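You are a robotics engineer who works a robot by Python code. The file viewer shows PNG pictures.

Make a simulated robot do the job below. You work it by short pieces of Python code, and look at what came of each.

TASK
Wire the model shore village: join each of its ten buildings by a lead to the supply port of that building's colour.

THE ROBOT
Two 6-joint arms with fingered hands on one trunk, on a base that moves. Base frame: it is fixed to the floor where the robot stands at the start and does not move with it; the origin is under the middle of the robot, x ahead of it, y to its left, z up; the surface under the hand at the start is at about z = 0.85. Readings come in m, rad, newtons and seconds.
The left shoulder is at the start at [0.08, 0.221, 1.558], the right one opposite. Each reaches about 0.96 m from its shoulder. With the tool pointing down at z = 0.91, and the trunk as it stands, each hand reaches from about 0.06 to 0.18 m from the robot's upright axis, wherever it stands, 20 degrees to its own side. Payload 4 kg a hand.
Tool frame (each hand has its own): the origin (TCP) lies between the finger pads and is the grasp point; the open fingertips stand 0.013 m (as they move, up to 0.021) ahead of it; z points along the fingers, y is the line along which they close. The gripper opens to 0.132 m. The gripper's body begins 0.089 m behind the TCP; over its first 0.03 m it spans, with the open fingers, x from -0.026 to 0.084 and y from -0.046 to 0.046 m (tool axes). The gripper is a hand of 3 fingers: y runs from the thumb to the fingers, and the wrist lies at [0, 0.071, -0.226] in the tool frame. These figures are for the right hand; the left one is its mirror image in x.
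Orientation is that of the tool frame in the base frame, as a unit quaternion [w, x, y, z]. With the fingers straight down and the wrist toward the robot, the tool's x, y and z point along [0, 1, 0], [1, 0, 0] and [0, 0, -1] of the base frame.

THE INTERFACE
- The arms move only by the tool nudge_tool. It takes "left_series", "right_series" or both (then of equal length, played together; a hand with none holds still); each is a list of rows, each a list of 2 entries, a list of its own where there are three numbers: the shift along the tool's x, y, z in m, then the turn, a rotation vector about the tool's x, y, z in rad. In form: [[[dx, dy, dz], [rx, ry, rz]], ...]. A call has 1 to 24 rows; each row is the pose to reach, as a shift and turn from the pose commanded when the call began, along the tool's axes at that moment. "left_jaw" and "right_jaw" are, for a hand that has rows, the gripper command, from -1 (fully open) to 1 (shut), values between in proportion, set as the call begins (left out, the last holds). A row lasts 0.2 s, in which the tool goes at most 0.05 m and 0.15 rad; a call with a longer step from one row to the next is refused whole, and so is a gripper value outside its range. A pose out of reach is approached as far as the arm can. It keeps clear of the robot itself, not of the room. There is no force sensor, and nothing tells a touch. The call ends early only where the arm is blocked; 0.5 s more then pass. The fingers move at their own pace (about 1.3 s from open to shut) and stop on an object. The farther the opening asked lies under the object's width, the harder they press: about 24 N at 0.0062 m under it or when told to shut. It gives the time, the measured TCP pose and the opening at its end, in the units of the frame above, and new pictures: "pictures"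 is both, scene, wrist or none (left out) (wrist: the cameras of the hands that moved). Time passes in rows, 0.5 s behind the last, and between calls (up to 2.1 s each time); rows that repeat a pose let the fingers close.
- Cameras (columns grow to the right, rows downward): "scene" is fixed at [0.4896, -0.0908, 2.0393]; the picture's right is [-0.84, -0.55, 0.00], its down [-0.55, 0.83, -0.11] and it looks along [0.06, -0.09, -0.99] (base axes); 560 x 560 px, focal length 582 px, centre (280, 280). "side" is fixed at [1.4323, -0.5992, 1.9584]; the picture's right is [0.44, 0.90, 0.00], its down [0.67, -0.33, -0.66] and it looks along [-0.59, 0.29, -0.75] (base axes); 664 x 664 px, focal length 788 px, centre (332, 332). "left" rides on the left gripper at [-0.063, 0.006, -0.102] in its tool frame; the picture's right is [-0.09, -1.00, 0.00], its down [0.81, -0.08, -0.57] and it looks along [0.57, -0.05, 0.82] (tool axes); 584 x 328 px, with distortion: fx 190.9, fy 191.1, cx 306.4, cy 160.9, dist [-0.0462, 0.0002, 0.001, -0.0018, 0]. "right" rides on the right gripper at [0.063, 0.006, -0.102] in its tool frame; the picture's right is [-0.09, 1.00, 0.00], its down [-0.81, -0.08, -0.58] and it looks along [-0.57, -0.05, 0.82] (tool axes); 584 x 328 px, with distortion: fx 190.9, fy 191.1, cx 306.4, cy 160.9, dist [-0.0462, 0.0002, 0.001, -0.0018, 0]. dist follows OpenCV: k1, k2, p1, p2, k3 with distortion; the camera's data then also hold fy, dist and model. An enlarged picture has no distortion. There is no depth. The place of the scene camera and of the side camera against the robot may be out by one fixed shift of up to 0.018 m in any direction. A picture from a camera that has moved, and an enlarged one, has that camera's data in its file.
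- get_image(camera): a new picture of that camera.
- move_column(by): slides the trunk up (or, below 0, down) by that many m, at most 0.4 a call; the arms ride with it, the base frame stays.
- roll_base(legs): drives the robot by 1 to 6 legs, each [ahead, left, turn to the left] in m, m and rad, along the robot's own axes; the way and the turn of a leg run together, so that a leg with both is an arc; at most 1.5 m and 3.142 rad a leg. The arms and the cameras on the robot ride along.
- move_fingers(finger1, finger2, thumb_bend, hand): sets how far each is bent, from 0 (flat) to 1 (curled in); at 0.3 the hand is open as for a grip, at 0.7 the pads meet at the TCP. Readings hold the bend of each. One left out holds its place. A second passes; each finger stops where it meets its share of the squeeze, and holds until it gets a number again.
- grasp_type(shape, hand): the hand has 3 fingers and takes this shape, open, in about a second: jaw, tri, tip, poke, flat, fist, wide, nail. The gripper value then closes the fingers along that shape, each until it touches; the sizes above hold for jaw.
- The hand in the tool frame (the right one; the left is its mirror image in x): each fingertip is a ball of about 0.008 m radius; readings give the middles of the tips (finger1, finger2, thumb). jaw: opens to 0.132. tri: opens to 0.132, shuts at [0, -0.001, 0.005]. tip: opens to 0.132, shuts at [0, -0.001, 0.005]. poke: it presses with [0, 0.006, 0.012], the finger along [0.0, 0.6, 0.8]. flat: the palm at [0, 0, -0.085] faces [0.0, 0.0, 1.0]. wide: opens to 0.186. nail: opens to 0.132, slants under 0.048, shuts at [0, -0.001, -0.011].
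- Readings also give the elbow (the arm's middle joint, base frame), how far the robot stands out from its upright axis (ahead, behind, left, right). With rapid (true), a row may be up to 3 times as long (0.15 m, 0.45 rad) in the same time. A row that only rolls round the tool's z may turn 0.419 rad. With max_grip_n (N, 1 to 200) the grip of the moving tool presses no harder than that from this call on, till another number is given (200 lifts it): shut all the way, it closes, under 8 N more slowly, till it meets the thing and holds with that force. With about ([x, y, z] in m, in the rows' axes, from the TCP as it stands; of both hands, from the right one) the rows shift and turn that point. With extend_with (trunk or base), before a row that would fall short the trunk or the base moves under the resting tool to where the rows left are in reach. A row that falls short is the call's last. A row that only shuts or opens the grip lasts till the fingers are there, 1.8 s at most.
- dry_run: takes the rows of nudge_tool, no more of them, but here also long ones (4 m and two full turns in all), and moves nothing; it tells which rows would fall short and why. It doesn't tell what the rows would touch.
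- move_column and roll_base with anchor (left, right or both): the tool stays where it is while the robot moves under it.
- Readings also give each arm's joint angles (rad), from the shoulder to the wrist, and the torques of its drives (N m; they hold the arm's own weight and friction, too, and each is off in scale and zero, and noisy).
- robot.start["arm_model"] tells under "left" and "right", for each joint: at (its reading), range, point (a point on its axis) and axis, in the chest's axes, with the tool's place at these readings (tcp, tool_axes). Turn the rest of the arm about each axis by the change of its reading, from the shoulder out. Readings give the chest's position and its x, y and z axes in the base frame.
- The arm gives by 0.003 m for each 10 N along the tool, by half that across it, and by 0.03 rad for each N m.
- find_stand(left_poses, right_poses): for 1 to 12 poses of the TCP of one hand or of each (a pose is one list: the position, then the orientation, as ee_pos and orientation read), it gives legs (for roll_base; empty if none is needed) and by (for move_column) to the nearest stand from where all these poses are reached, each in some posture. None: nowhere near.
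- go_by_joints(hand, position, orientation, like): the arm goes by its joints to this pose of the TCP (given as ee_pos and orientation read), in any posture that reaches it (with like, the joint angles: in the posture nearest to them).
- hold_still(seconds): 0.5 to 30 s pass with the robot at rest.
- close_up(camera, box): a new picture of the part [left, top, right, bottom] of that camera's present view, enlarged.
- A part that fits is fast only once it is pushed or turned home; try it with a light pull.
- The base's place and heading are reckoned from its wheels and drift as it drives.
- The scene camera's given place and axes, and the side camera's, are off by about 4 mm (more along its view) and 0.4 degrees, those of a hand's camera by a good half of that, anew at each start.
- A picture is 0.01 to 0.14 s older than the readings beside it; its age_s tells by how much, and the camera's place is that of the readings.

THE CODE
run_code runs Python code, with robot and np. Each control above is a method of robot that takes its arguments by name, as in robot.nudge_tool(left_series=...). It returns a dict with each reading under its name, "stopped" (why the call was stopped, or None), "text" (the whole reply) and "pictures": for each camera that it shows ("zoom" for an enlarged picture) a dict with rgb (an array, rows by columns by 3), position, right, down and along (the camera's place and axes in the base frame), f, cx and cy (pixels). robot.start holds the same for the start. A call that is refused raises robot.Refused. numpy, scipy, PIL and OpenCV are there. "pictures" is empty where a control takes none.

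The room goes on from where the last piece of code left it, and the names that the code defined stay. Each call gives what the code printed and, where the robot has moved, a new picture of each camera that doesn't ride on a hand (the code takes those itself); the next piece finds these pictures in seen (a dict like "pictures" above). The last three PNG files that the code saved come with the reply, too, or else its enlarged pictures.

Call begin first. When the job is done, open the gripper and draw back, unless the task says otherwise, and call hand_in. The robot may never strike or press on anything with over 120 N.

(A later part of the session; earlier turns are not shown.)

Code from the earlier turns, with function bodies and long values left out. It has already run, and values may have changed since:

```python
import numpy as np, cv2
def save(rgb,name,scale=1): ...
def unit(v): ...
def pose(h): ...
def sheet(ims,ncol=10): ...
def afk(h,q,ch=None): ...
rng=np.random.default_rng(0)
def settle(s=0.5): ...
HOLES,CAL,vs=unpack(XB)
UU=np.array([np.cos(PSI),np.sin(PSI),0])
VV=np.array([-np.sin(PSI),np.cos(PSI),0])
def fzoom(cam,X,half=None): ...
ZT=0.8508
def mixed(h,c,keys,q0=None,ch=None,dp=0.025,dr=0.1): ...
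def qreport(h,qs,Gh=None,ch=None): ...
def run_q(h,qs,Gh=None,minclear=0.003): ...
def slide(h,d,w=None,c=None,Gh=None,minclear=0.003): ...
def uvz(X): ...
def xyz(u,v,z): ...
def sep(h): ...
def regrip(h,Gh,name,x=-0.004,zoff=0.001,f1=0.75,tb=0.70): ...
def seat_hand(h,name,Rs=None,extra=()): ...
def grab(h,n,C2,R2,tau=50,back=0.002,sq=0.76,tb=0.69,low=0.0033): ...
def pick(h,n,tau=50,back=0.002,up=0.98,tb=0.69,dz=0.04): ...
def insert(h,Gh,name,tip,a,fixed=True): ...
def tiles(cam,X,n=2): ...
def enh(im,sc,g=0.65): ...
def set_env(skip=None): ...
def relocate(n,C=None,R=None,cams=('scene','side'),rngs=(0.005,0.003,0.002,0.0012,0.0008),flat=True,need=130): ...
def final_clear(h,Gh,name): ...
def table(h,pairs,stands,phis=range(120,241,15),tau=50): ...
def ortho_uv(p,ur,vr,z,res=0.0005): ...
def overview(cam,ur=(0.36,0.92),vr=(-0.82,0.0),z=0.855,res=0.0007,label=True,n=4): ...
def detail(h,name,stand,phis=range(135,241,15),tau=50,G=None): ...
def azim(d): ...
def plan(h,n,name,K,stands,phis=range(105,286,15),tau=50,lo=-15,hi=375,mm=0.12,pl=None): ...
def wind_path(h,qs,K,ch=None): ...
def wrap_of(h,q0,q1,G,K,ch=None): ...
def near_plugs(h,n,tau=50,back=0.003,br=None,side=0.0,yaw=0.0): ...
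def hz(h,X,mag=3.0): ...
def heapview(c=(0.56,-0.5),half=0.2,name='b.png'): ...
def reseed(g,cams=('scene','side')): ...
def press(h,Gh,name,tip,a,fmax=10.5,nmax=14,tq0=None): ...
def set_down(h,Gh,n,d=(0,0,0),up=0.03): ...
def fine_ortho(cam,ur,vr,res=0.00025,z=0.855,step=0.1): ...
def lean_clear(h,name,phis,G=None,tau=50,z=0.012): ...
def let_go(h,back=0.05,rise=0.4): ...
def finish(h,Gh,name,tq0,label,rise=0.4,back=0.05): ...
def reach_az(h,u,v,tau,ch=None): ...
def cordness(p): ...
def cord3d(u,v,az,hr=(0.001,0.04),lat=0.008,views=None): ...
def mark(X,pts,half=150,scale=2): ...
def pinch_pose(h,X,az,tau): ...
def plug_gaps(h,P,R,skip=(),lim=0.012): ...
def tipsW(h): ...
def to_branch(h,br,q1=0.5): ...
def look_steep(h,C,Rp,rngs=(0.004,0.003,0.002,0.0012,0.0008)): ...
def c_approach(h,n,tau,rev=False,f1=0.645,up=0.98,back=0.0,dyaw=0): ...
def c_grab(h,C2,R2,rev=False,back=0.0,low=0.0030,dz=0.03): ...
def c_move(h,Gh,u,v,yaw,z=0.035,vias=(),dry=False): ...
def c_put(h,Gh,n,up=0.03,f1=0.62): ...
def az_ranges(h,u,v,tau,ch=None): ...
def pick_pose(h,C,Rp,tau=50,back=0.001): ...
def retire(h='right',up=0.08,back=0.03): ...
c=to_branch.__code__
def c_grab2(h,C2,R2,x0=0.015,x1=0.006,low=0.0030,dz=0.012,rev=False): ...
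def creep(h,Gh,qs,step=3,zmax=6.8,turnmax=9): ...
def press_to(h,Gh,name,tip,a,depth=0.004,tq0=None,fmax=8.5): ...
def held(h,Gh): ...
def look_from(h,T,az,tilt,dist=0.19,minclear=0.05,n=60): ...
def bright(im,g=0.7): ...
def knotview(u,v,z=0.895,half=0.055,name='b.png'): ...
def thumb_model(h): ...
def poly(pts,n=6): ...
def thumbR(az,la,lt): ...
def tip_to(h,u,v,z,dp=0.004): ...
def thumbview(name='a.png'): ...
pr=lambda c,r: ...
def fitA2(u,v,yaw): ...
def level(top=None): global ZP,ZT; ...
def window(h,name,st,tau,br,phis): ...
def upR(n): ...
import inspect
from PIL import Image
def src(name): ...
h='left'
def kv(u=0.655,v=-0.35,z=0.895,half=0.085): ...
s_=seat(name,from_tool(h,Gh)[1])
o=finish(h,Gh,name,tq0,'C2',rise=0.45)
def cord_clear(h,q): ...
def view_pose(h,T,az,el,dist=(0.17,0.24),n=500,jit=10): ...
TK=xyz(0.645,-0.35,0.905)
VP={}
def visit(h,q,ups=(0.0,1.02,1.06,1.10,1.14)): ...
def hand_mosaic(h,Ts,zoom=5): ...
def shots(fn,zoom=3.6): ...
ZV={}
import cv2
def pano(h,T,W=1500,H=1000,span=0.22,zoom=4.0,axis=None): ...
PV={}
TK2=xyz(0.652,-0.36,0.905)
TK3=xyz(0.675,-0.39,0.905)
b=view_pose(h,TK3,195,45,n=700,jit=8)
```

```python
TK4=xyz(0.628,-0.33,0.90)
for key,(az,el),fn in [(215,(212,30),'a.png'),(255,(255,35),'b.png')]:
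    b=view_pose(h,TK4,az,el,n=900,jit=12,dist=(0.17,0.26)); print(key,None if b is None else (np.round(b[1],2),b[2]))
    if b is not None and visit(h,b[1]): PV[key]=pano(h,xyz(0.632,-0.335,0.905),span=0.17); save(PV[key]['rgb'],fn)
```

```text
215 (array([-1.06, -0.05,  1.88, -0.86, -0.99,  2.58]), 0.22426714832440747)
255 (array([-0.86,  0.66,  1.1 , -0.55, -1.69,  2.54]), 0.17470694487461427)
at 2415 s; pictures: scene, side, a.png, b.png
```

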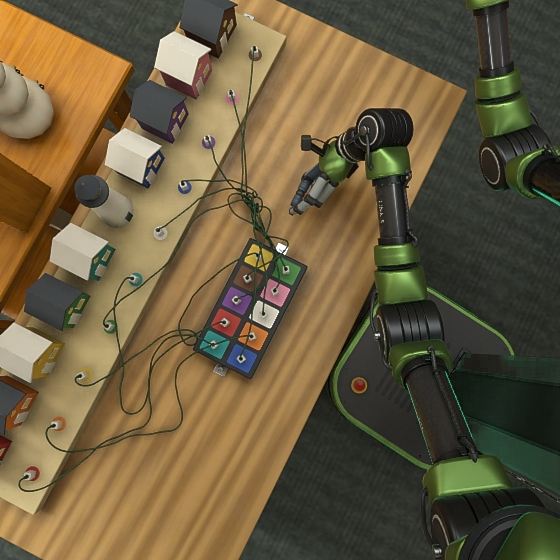

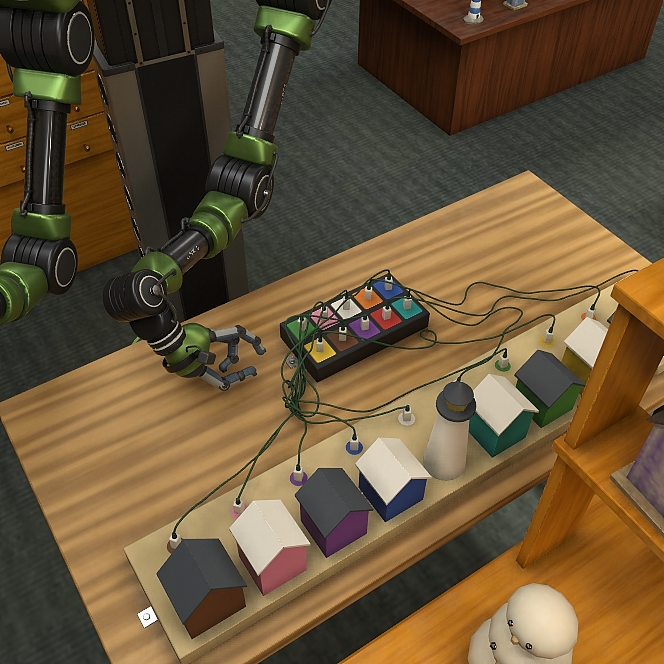

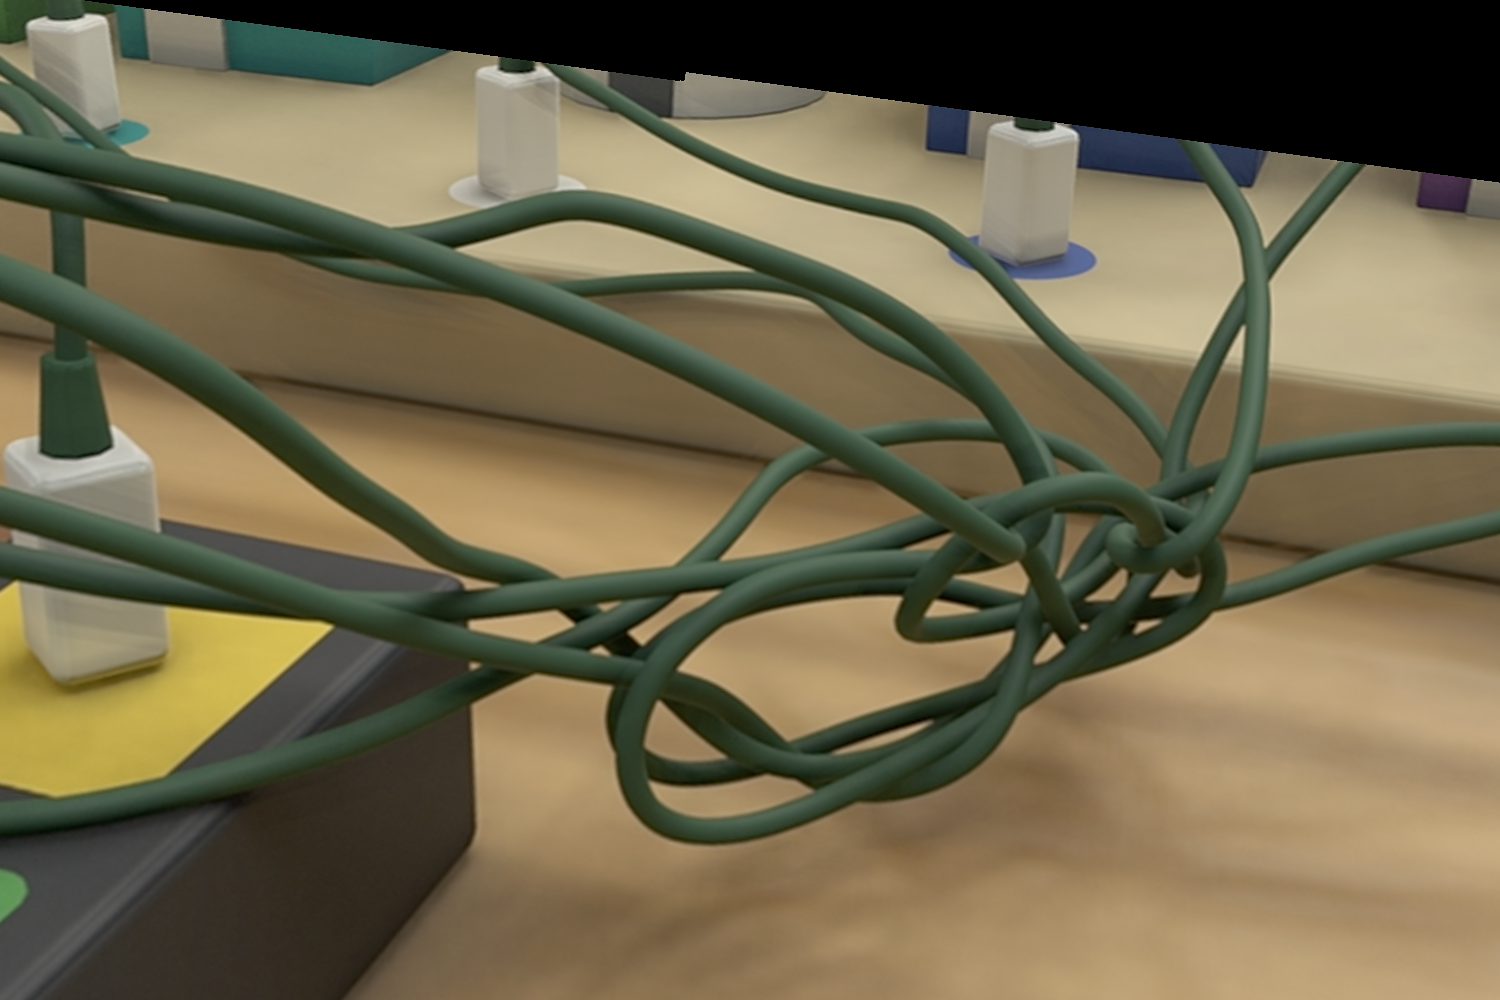

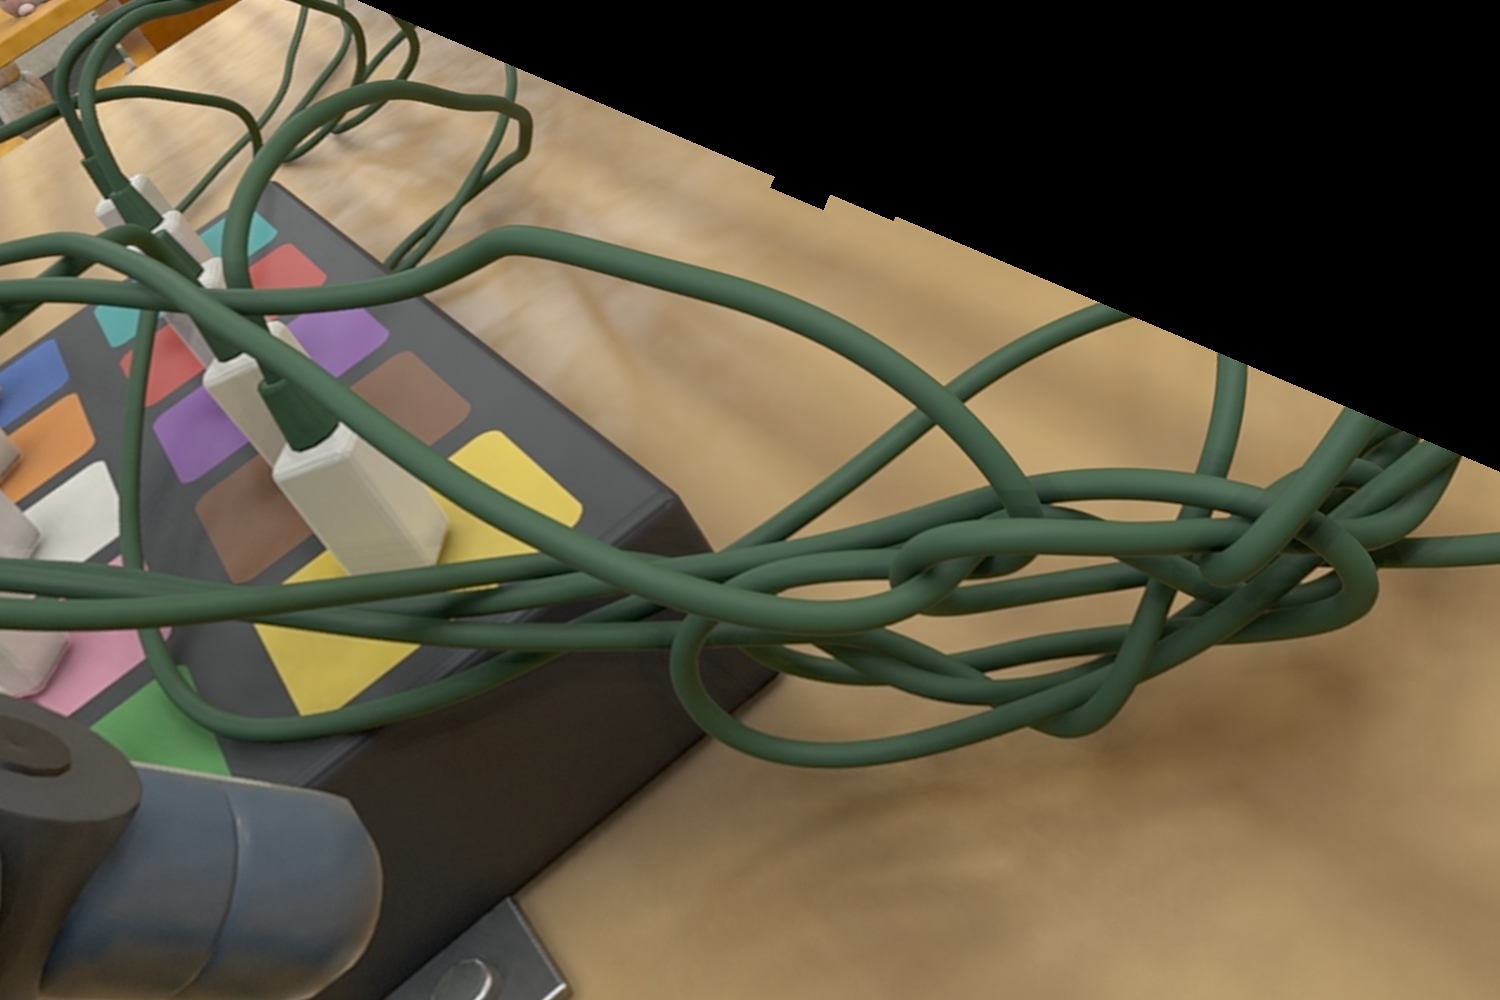

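```python
slide(h,[-0.02,-0.02,0.05]); settle()
s=src('knotview'); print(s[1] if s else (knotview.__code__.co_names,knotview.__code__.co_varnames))
s=src('fine_ortho'); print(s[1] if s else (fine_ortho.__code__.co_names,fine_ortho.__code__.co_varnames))
s=src('hz'); print(s[1] if s else None)
for n in ['fz','zoom_at','withcam']:
    s=src(n); print(s[1] if s else n+' none')
```

```text
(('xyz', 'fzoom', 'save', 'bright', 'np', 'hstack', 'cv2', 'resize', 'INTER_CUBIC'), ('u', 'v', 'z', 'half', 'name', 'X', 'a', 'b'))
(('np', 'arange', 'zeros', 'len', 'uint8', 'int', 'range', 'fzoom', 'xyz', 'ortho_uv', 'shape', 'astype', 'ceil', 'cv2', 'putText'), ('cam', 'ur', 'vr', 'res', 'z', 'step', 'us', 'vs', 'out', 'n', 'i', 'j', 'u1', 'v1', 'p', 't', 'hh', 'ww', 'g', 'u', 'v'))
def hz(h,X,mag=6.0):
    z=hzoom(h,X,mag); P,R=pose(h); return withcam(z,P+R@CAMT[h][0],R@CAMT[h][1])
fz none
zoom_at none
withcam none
at 2417 s; pictures: scene, side
```

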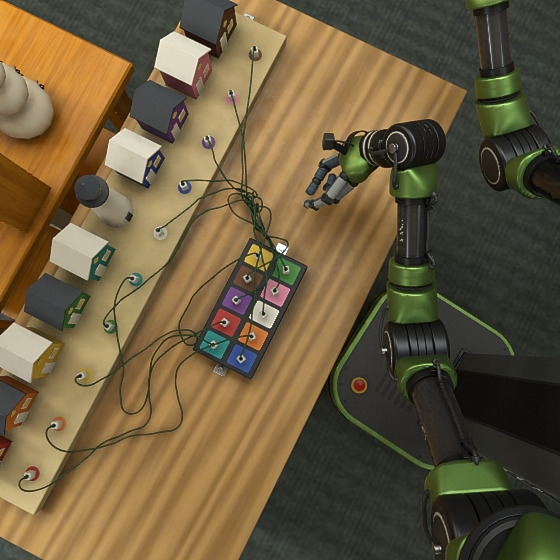

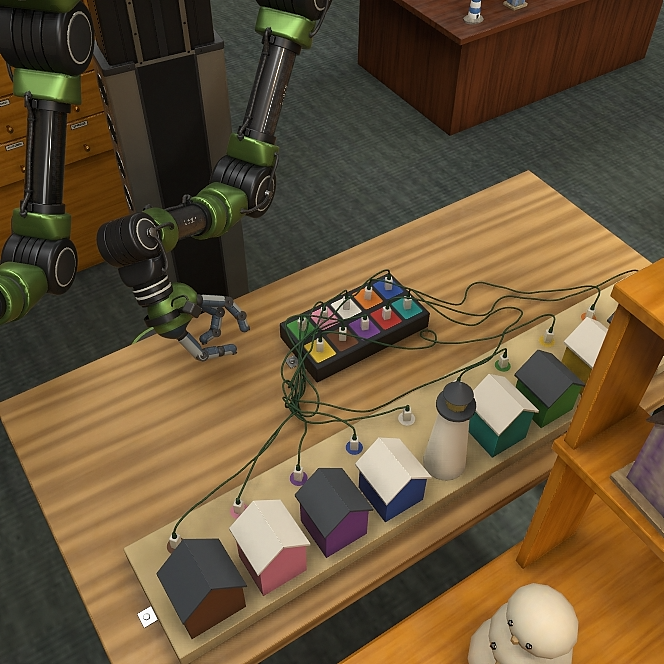

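```python
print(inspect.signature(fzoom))
def fpano(cam,T,span,W=1600,n=6):
    z0=fzoom(cam,T,0.04); O=np.array(z0['position']); d=unit(T-O); r=np.array(z0['right']); r=unit(r-d*(r@d)); dn=np.cross(d,r)
    D=np.linalg.norm(T-O); f=W*D/span; Kv=np.array([[f,0,W/2],[0,f,W/2],[0,0,1]]); Rv=np.stack([r,dn,d])
    out=np.zeros((W,W,3),np.float32); wt=np.zeros((W,W),np.float32)
    for a in (np.arange(n)+0.5)/n-0.5:
        for b in (np.arange(n)+0.5)/n-0.5:
            z=fzoom(cam,T+r*a*span+dn*b*span,0.62*span/n+0.01)
            Kz=np.array([[z['f'],0,z['cx']],[0,z['f'],z['cy']],[0,0,1]]); Rz_=np.stack([z['right'],z['down'],z['along']])
            Hm=Kv@Rv@Rz_.T@np.linalg.inv(Kz); im=z['rgb'].astype(np.float32); hh,ww=im.shape[:2]
            m=np.minimum(np.minimum(np.arange(hh),np.arange(hh)[::-1])[:,None],np.minimum(np.arange(ww),np.arange(ww)[::-1])[None]).astype(np.float32)**3
            mw=cv2.warpPerspective(m,Hm,(W,W)); out+=cv2.warpPerspective(im,Hm,(W,W),flags=cv2.INTER_CUBIC)*mw[...,None]; wt+=mw
    im=np.clip(out/np.maximum(wt,1e-6)[...,None],0,255)/255
    return dict(rgb=(255*im**0.7).astype(np.uint8),O=O,R=Rv,K=Kv)
z=fzoom('scene',TK,0.04); print(z['rgb'].shape,z['f'])
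PV['scene']=fpano('scene',xyz(0.65,-0.32,0.905),0.3,n=3); PV['side']=fpano('side',xyz(0.65,-0.32,0.905),0.3,n=3)
def cmask(V):
    a=cv2.GaussianBlur(V['rgb'].astype(np.float32),(0,0),1.0); R_,G_,B_=a[...,0],a[...,1],a[...,2]
    g=(G_>R_*1.12+2)&(G_>B_*1.04+1)&(G_<175)
    unk=(a.sum(2)<3)|((B_>R_*1.08+3)&(B_>G_*1.02)&(B_<190)&(B_<R_*1.9))
    return g,unk
ims=[]
for k,V in PV.items():
    V['g'],V['unk']=cmask(V); m=np.dstack([V['unk']*120,V['g']*255,V['unk']*120]).astype(np.uint8); ims.append(cv2.resize(m,(600,400),interpolation=cv2.INTER_AREA))
save(sheet(ims,3),'a.png'); print(list(PV))
```

```text
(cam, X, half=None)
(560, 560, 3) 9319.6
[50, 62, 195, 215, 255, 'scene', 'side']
at 2417 s; pictures: a.png
```

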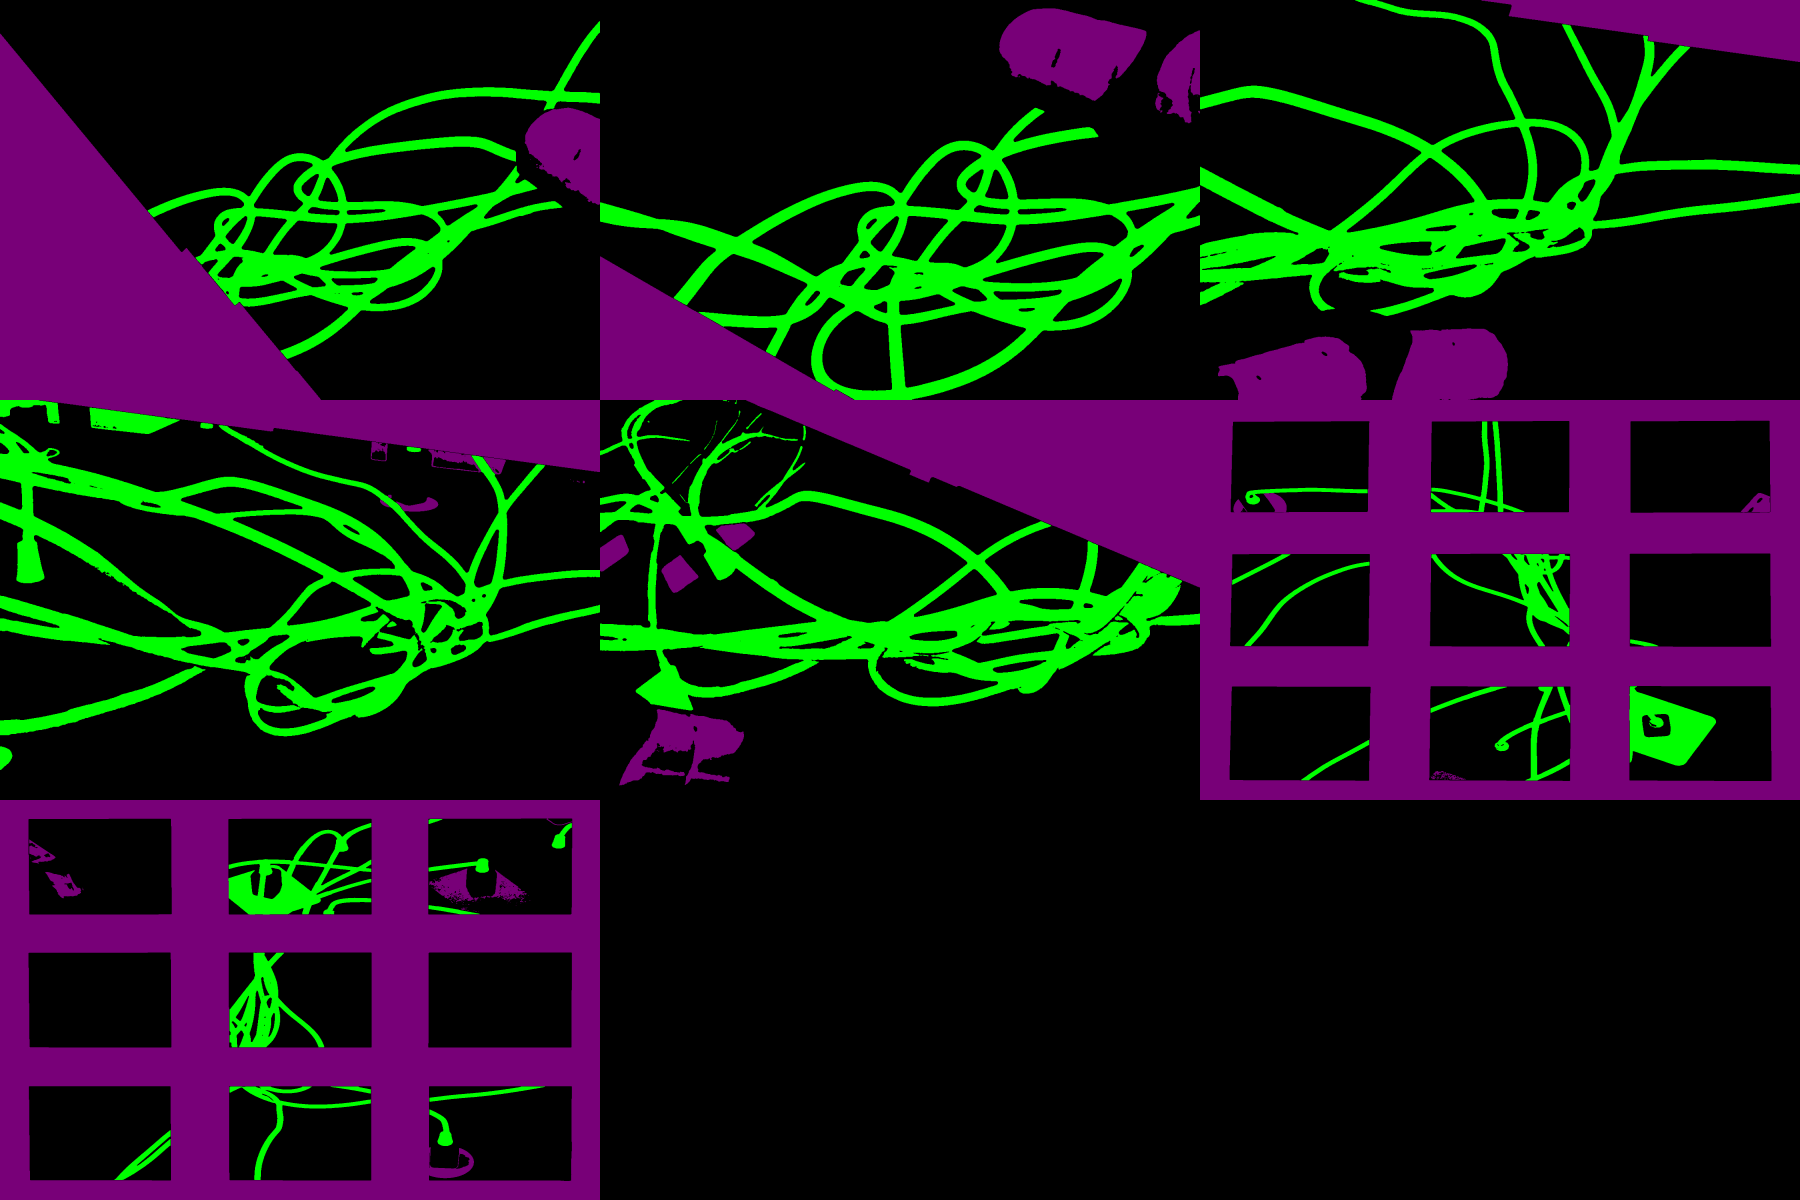

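```python
PV['scene']=fpano('scene',xyz(0.65,-0.32,0.905),0.3,n=6); PV['side']=fpano('side',xyz(0.65,-0.32,0.905),0.3,n=6)
POLY={50:[[(1280,250),(1500,250),(1500,640),(1280,460)]],62:[[(970,0),(1500,0),(1500,450),(1380,450),(1230,330),(990,250)]],195:[[(0,880),(260,760),(480,760),(800,800),(800,1000),(0,1000)]],255:[[(0,680),(140,740),(400,790),(400,1000),(0,1000)]]}
from scipy import ndimage as ndi
for k,V in PV.items():
    a=cv2.GaussianBlur(V['rgb'].astype(np.float32),(0,0),1.0); R_,G_,B_=a[...,0],a[...,1],a[...,2]
    g=(((G_>R_*1.06+1)&(G_>B_*1.04+1))|((G_>R_*0.97)&(G_>B_*1.15)&(G_<75)))&(G_<175)
    unk=ndi.binary_dilation(a.sum(2)<3,iterations=6).astype(np.uint8)
    for p in POLY.get(k,[]): cv2.fillPoly(unk,[np.array(p,np.int32)],1)
    g=ndi.binary_closing(g,iterations=2)
    V['g']=g; V['unk']=unk>0; gg=g|V['unk']; V['dt']=(ndi.distance_transform_edt(gg)-ndi.distance_transform_edt(~gg)).astype(np.float32); V['off']=np.zeros(2)
def vproj(V,X):
    Y=(X-V['O'])@V['R'].T; p=Y[...,:2]/Y[...,2:]*V['K'][0,0]+V['K'][:2,2]+V['off']; return p,Y[...,2]
def vdist(V,X):
    p,d=vproj(V,X); H_,W_=V['dt'].shape; ins=(p[...,0]>1)&(p[...,0]<W_-2)&(p[...,1]>1)&(p[...,1]<H_-2)
    s=ndi.map_coordinates(V['dt'],[p[...,1].ravel(),p[...,0].ravel()],order=1,mode='nearest').reshape(d.shape)*d/V['K'][0,0]*1000
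    return np.where(ins,s,9.0)
def vcost(X,r=1.4): return sum(np.clip(r-vdist(V,X),0,3.0)**2 for V in PV.values())
us=np.arange(0.58,0.72,0.001); vs=np.arange(-0.42,-0.29,0.001); zs=np.arange(0.87,0.955,0.001)
Ug,Vg,Zg=np.meshgrid(us,vs,zs,indexing='ij'); O_=xyz(0,0,0); XG=(O_+Ug[...,None]*UU+Vg[...,None]*VV+Zg[...,None]*np.array([0,0,1.0])).reshape(-1,3)
keep=(vdist(PV['scene'],XG)>-1.5); XK=XG[keep]; XK=XK[vdist(PV['side'],XK)>-1.5]; print(len(XK))
for it in range(3):
    for k,V in PV.items():
        if k=='scene': continue
        co=sum(np.clip(1.2-vdist(W_,XK),0,3)**2 for kk,W_ in PV.items() if kk!=k); sel=co<(6,3,2)[it]; Xs=XK[sel]; w=np.exp(-co[sel]/(3,1.5,1)[it]); o0=V['off'].copy(); best=None
        st=(4,2,1)[it]
        for dx in range(-4,5):
            for dy in range(-4,5):
                V['off']=o0+np.array([dx,dy])*st; sc=(w*np.exp(-np.clip(1.3-vdist(V,Xs),0,3)**2/0.6)).sum()
                if best is None or sc>best[0]: best=(sc,V['off'].copy())
        V['off']=best[1]
    print({k:V['off'].tolist() for k,V in PV.items()})
c=vcost(XK); Xs=XK[c<1.2]; print(len(Xs))
import matplotlib; matplotlib.use('Agg'); import matplotlib.pyplot as plt
U=np.array([uvz(x) for x in Xs]); fig,ax=plt.subplots(1,2,figsize=(16,8)); o=np.argsort(U[:,2]); ax[0].scatter(-U[o,1],U[o,0],c=U[o,2],s=14,cmap='turbo'); ax[0].set_aspect(1)
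s_=(U[:,0]*0.57-U[:,1]*0.82); d_=(U[:,0]*0.82+U[:,1]*0.57); o=np.argsort(-d_); ax[1].scatter(s_[o],U[o,2],c=d_[o],s=14,cmap='turbo'); ax[1].set_aspect(1); fig.tight_layout(); fig.savefig('a.png',dpi=95); plt.close(fig)
```

```text
Traceback (most recent call last):
  File "code358", line 1, in <module>
    PV['scene']=fpano('scene',xyz(0.65,-0.32,0.905),0.3,n=6); PV['side']=fpano('side',xyz(0.65,-0.32,0.905),0.3,n=6)
                ~~~~~^^^^^^^^^^^^^^^^^^^^^^^^^^^^^^^^^^^^^^^
  File "code357", line 8, in fpano
    z=fzoom(cam,T+r*a*span+dn*b*span,0.62*span/n+0.01)
Refused: the op, or a key or number that it needs
at 2417 s; pictures: 5641_zoom.png
```

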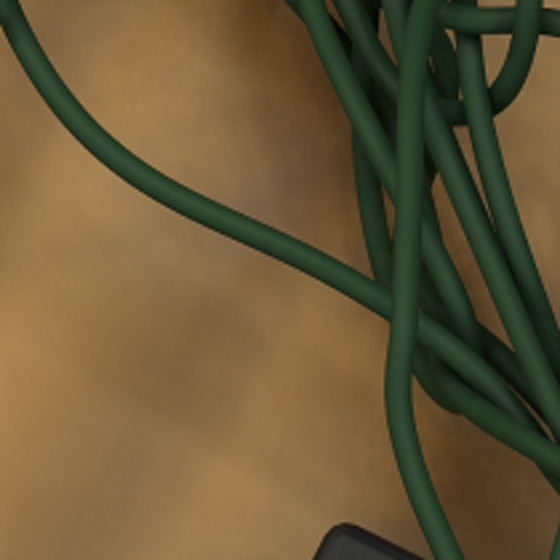

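```python
def fpano(cam,T,span,W=1600,n=4,half=28):
    z0=fzoom(cam,T,half); O=np.array(z0['position']); d=unit(T-O); r=np.array(z0['right']); r=unit(r-d*(r@d)); dn=np.cross(d,r)
    D=np.linalg.norm(T-O); f=W*D/span; Kv=np.array([[f,0,W/2],[0,f,W/2],[0,0,1]]); Rv=np.stack([r,dn,d])
    out=np.zeros((W,W,3),np.float32); wt=np.zeros((W,W),np.float32)
    for a in (np.arange(n)+0.5)/n-0.5:
        for b in (np.arange(n)+0.5)/n-0.5:
            z=fzoom(cam,T+r*a*span+dn*b*span,half)
            Kz=np.array([[z['f'],0,z['cx']],[0,z['f'],z['cy']],[0,0,1]]); Rz_=np.stack([z['right'],z['down'],z['along']])
            Hm=Kv@Rv@Rz_.T@np.linalg.inv(Kz); im=z['rgb'].astype(np.float32); hh,ww=im.shape[:2]
            m=np.minimum(np.minimum(np.arange(hh),np.arange(hh)[::-1])[:,None],np.minimum(np.arange(ww),np.arange(ww)[::-1])[None]).astype(np.float32)**3
            mw=cv2.warpPerspective(m,Hm,(W,W)); out+=cv2.warpPerspective(im,Hm,(W,W),flags=cv2.INTER_CUBIC)*mw[...,None]; wt+=mw
    im=np.clip(out/np.maximum(wt,1e-6)[...,None],0,255)/255
    return dict(rgb=(255*im**0.7).astype(np.uint8),O=O,R=Rv,K=Kv)
PV['scene']=fpano('scene',xyz(0.65,-0.32,0.905),0.3); PV['side']=fpano('side',xyz(0.65,-0.32,0.905),0.3)
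POLY={50:[[(1280,250),(1500,250),(1500,640),(1280,460)]],62:[[(970,0),(1500,0),(1500,450),(1380,450),(1230,330),(990,250)]],195:[[(0,880),(260,760),(480,760),(800,800),(800,1000),(0,1000)]],255:[[(0,680),(140,740),(400,790),(400,1000),(0,1000)]]}
from scipy import ndimage as ndi
for k,V in PV.items():
    a=cv2.GaussianBlur(V['rgb'].astype(np.float32),(0,0),1.0); R_,G_,B_=a[...,0],a[...,1],a[...,2]
    g=(((G_>R_*1.06+1)&(G_>B_*1.04+1))|((G_>R_*0.97)&(G_>B_*1.15)&(G_<75)))&(G_<175)
    unk=ndi.binary_dilation(a.sum(2)<3,iterations=6).astype(np.uint8)
    for p in POLY.get(k,[]): cv2.fillPoly(unk,[np.array(p,np.int32)],1)
    g=ndi.binary_closing(g,iterations=2)
    V['g']=g; V['unk']=unk>0; gg=g|V['unk']; V['dt']=(ndi.distance_transform_edt(gg)-ndi.distance_transform_edt(~gg)).astype(np.float32); V['off']=np.zeros(2)
def vproj(V,X):
    Y=(X-V['O'])@V['R'].T; p=Y[...,:2]/Y[...,2:]*V['K'][0,0]+V['K'][:2,2]+V['off']; return p,Y[...,2]
def vdist(V,X):
    p,d=vproj(V,X); H_,W_=V['dt'].shape; ins=(p[...,0]>1)&(p[...,0]<W_-2)&(p[...,1]>1)&(p[...,1]<H_-2)
    s=ndi.map_coordinates(V['dt'],[p[...,1].ravel(),p[...,0].ravel()],order=1,mode='nearest').reshape(d.shape)*d/V['K'][0,0]*1000
    return np.where(ins,s,9.0)
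def vcost(X,r=1.4): return sum(np.clip(r-vdist(V,X),0,3.0)**2 for V in PV.values())
us=np.arange(0.58,0.72,0.001); vs=np.arange(-0.42,-0.29,0.001); zs=np.arange(0.87,0.955,0.001)
Ug,Vg,Zg=np.meshgrid(us,vs,zs,indexing='ij'); O_=xyz(0,0,0); XG=(O_+Ug[...,None]*UU+Vg[...,None]*VV+Zg[...,None]*np.array([0,0,1.0])).reshape(-1,3)
keep=(vdist(PV['scene'],XG)>-1.5); XK=XG[keep]; XK=XK[vdist(PV['side'],XK)>-1.5]; print(len(XK))
for it in range(3):
    for k,V in PV.items():
        if k=='scene': continue
        co=sum(np.clip(1.2-vdist(W_,XK),0,3)**2 for kk,W_ in PV.items() if kk!=k); sel=co<(6,3,2)[it]; Xs=XK[sel]; w=np.exp(-co[sel]/(3,1.5,1)[it]); o0=V['off'].copy(); best=None
        st=(4,2,1)[it]
        for dx in range(-4,5):
            for dy in range(-4,5):
                V['off']=o0+np.array([dx,dy])*st; sc=(w*np.exp(-np.clip(1.3-vdist(V,Xs),0,3)**2/0.6)).sum()
                if best is None or sc>best[0]: best=(sc,V['off'].copy())
        V['off']=best[1]
    print({k:V['off'].tolist() for k,V in PV.items()})
c=vcost(XK); Xs=XK[c<1.2]; print(len(Xs))
U=np.array([uvz(x) for x in Xs])
def dots(a,b,c,W=900,H=900,S=6000):
    im=np.full((H,W,3),255,np.uint8); cm=cv2.applyColorMap(np.uint8(255*(c-c.min())/np.ptp(c))[:,None],cv2.COLORMAP_TURBO)[:,0,::-1]
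    for i in np.argsort(c): cv2.circle(im,(int(W/2+(a[i]-(a.max()+a.min())/2)*S),int(H/2-(b[i]-(b.max()+b.min())/2)*S)),3,cm[i].tolist(),-1)
    return im
s_=(U[:,0]*0.57-U[:,1]*0.82); d_=(U[:,0]*0.82+U[:,1]*0.57)
save(np.hstack([dots(-U[:,1],U[:,0],U[:,2]),dots(s_,U[:,2],-d_,S=5000)]),'a.png')
```

```text
293925
{50: [0.0, 0.0], 62: [0.0, 4.0], 195: [4.0, -8.0], 215: [0.0, 4.0], 255: [0.0, 0.0], 'scene': [0.0, 0.0], 'side': [0.0, -4.0]}
{50: [0.0, 0.0], 62: [0.0, 2.0], 195: [4.0, -6.0], 215: [0.0, 6.0], 255: [0.0, 0.0], 'scene': [0.0, 0.0], 'side': [0.0, -4.0]}
{50: [0.0, -1.0], 62: [0.0, 1.0], 195: [3.0, -4.0], 215: [0.0, 6.0], 255: [-1.0, 1.0], 'scene': [0.0, 0.0], 'side': [0.0, -4.0]}
10229
at 2417 s; pictures: a.png
```

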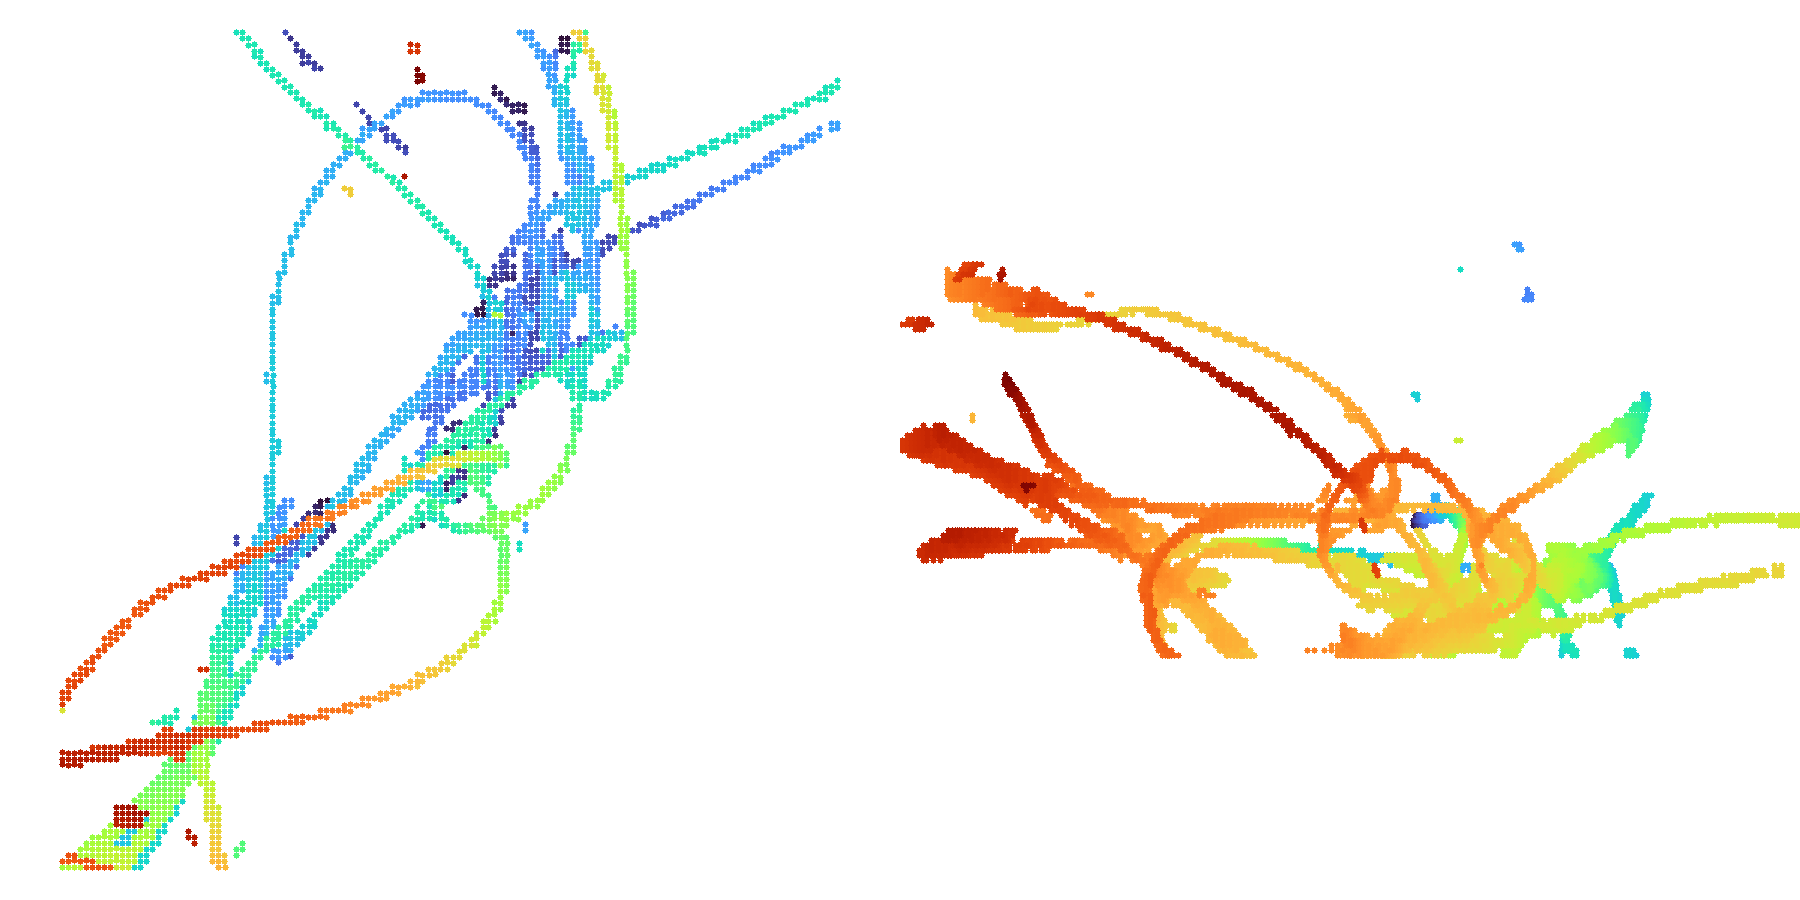

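```python
def track(X0,d0,nstep=260,ds=0.002,B=2500,kc=9.0,stop=None,r=1.45,avoid=None):
    X=X0[None].copy(); D=unit(d0)[None].copy(); Cc=np.zeros(1); hist=[]; fin=[]
    for it in range(nstep):
        m=24 if len(X)>200 else 150
        idx=np.repeat(np.arange(len(X)),m); Dn=D[idx]+rng.normal(size=(len(idx),3))*rng.choice([0.06,0.15,0.3],size=(len(idx),1)); Dn/=np.linalg.norm(Dn,axis=1)[:,None]
        Xn=X[idx]+Dn*ds; ang2=((Dn-D[idx])**2).sum(1); c=Cc[idx]+kc*ang2+vcost(Xn,r)+(Xn[:,2]<ZT)*10
        if avoid is not None: c=c+np.clip(2.6-avoid.query(Xn)[0]*1000,0,3)**2*1.5
        key=np.c_[np.round(Xn/0.0006),np.round(Dn/0.2)].astype(np.int64); hk=(key*np.array([1,1<<12,1<<24,1<<36,1<<42,1<<48])).sum(1)
        o=np.argsort(c); _,f=np.unique(hk[o],return_index=True); o=o[np.sort(f)]; o=o[c[o]<c[o[0]]+14][:B]
        X,D,Cc=Xn[o],Dn[o],c[o]; hist.append((X,idx[o]))
        if stop(X[0]): break
    p=[]; j=0
    for Xh,ih in hist[::-1]: p.append(Xh[j]); j=ih[j]
    return np.array(p[::-1]),Cc[0]
def snap(u,v,z,R=(0.001,0.004,0.006)):
    g=np.array([xyz(u+a,v+b,z+c) for a in np.linspace(-R[0],R[0],5) for b in np.linspace(-R[1],R[1],17) for c in np.linspace(-R[2],R[2],25)]); c=vcost(g,1.6); return g[c.argmin()],c.min()
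top=U[U[:,0]>0.7185]; print(np.round(top[:,1:],3).tolist())
rt=U[U[:,1]<-0.4185]; print(np.round(rt[:,[0,2]],3).tolist())
```

```text
[[-0.378, 0.902], [-0.377, 0.9], [-0.377, 0.901], [-0.377, 0.902], [-0.377, 0.92], [-0.377, 0.921], [-0.377, 0.922], [-0.376, 0.922], [-0.369, 0.886], [-0.368, 0.886], [-0.368, 0.887], [-0.368, 0.888], [-0.367, 0.887], [-0.367, 0.888], [-0.328, 0.874], [-0.328, 0.877], [-0.321, 0.896], [-0.321, 0.897], [-0.321, 0.898], [-0.32, 0.896], [-0.32, 0.897]]
[[0.703, 0.887], [0.703, 0.886], [0.703, 0.887], [0.703, 0.888], [0.704, 0.886], [0.704, 0.887], [0.704, 0.888], [0.704, 0.886], [0.704, 0.887], [0.709, 0.896], [0.709, 0.897], [0.709, 0.898], [0.71, 0.896], [0.71, 0.897], [0.71, 0.898], [0.71, 0.896], [0.71, 0.897], [0.71, 0.898], [0.711, 0.896], [0.711, 0.897]]
at 2417 s; pictures: none, as the robot has not moved
```

```python
import time
dv=lambda a,b,c: a*UU+b*VV+np.array([0,0,c])
STARTS={'blue':((0.719,-0.377,0.921),(-1,-0.25,-0.2)),'purple':((0.719,-0.377,0.901),(-1,0.05,-0.35)),'white':((0.719,-0.368,0.887),(-1,-0.35,0)),'green':((0.719,-0.3205,0.897),(-1,-0.9,0)),'upper':((0.710,-0.419,0.897),(-0.42,1,-0.1)),'lower':((0.704,-0.419,0.887),(-0.5,1,-0.15))}
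def stop_(x):
    u=uvz(x); return (u[1]>-0.27 and u[0]<0.64) or u[0]<0.565 or u[0]>0.76 or u[1]<-0.45
TR={}
for k,(p,d) in STARTS.items():
    t0=time.time(); TR[k],c=track(xyz(*p),dv(*d),B=900,stop=stop_); print(k,'len',round(len(TR[k])*0.002,3),'end',np.round(uvz(TR[k][-1]),3),'cost',round(c,1),round(time.time()-t0,1))
COL={'blue':(40,80,255),'purple':(190,0,255),'white':(255,255,255),'green':(0,255,0),'upper':(255,140,0),'lower':(255,120,190)}
def overlay(k,TR,crop=None,th=2):
    im=PV[k]['rgb'].copy()
    for n,P in TR.items(): cv2.polylines(im,[np.int32(vproj(PV[k],P)[0])],False,COL[n],th,cv2.LINE_AA)
    return im if crop is None else im[crop[1]:crop[3],crop[0]:crop[2]]
save(overlay(62,TR),'a.png'); save(overlay(215,TR),'b.png'); save(overlay('scene',TR,(400,300,1300,1300)),'c.png')
```

```text
blue len 0.306 end [ 0.565 -0.281  0.891] cost 24.0 8.3
purple len 0.222 end [ 0.564 -0.289  0.928] cost 14.0 6.2
white len 0.218 end [ 0.565 -0.289  0.926] cost 11.6 5.4
green len 0.236 end [ 0.564 -0.29   0.927] cost 10.9 5.7
upper len 0.232 end [ 0.564 -0.29   0.927] cost 9.5 6.7
lower len 0.346 end [ 0.761 -0.313  0.902] cost 21.3 10.0
at 2417 s; pictures: a.png, b.png, c.png
```

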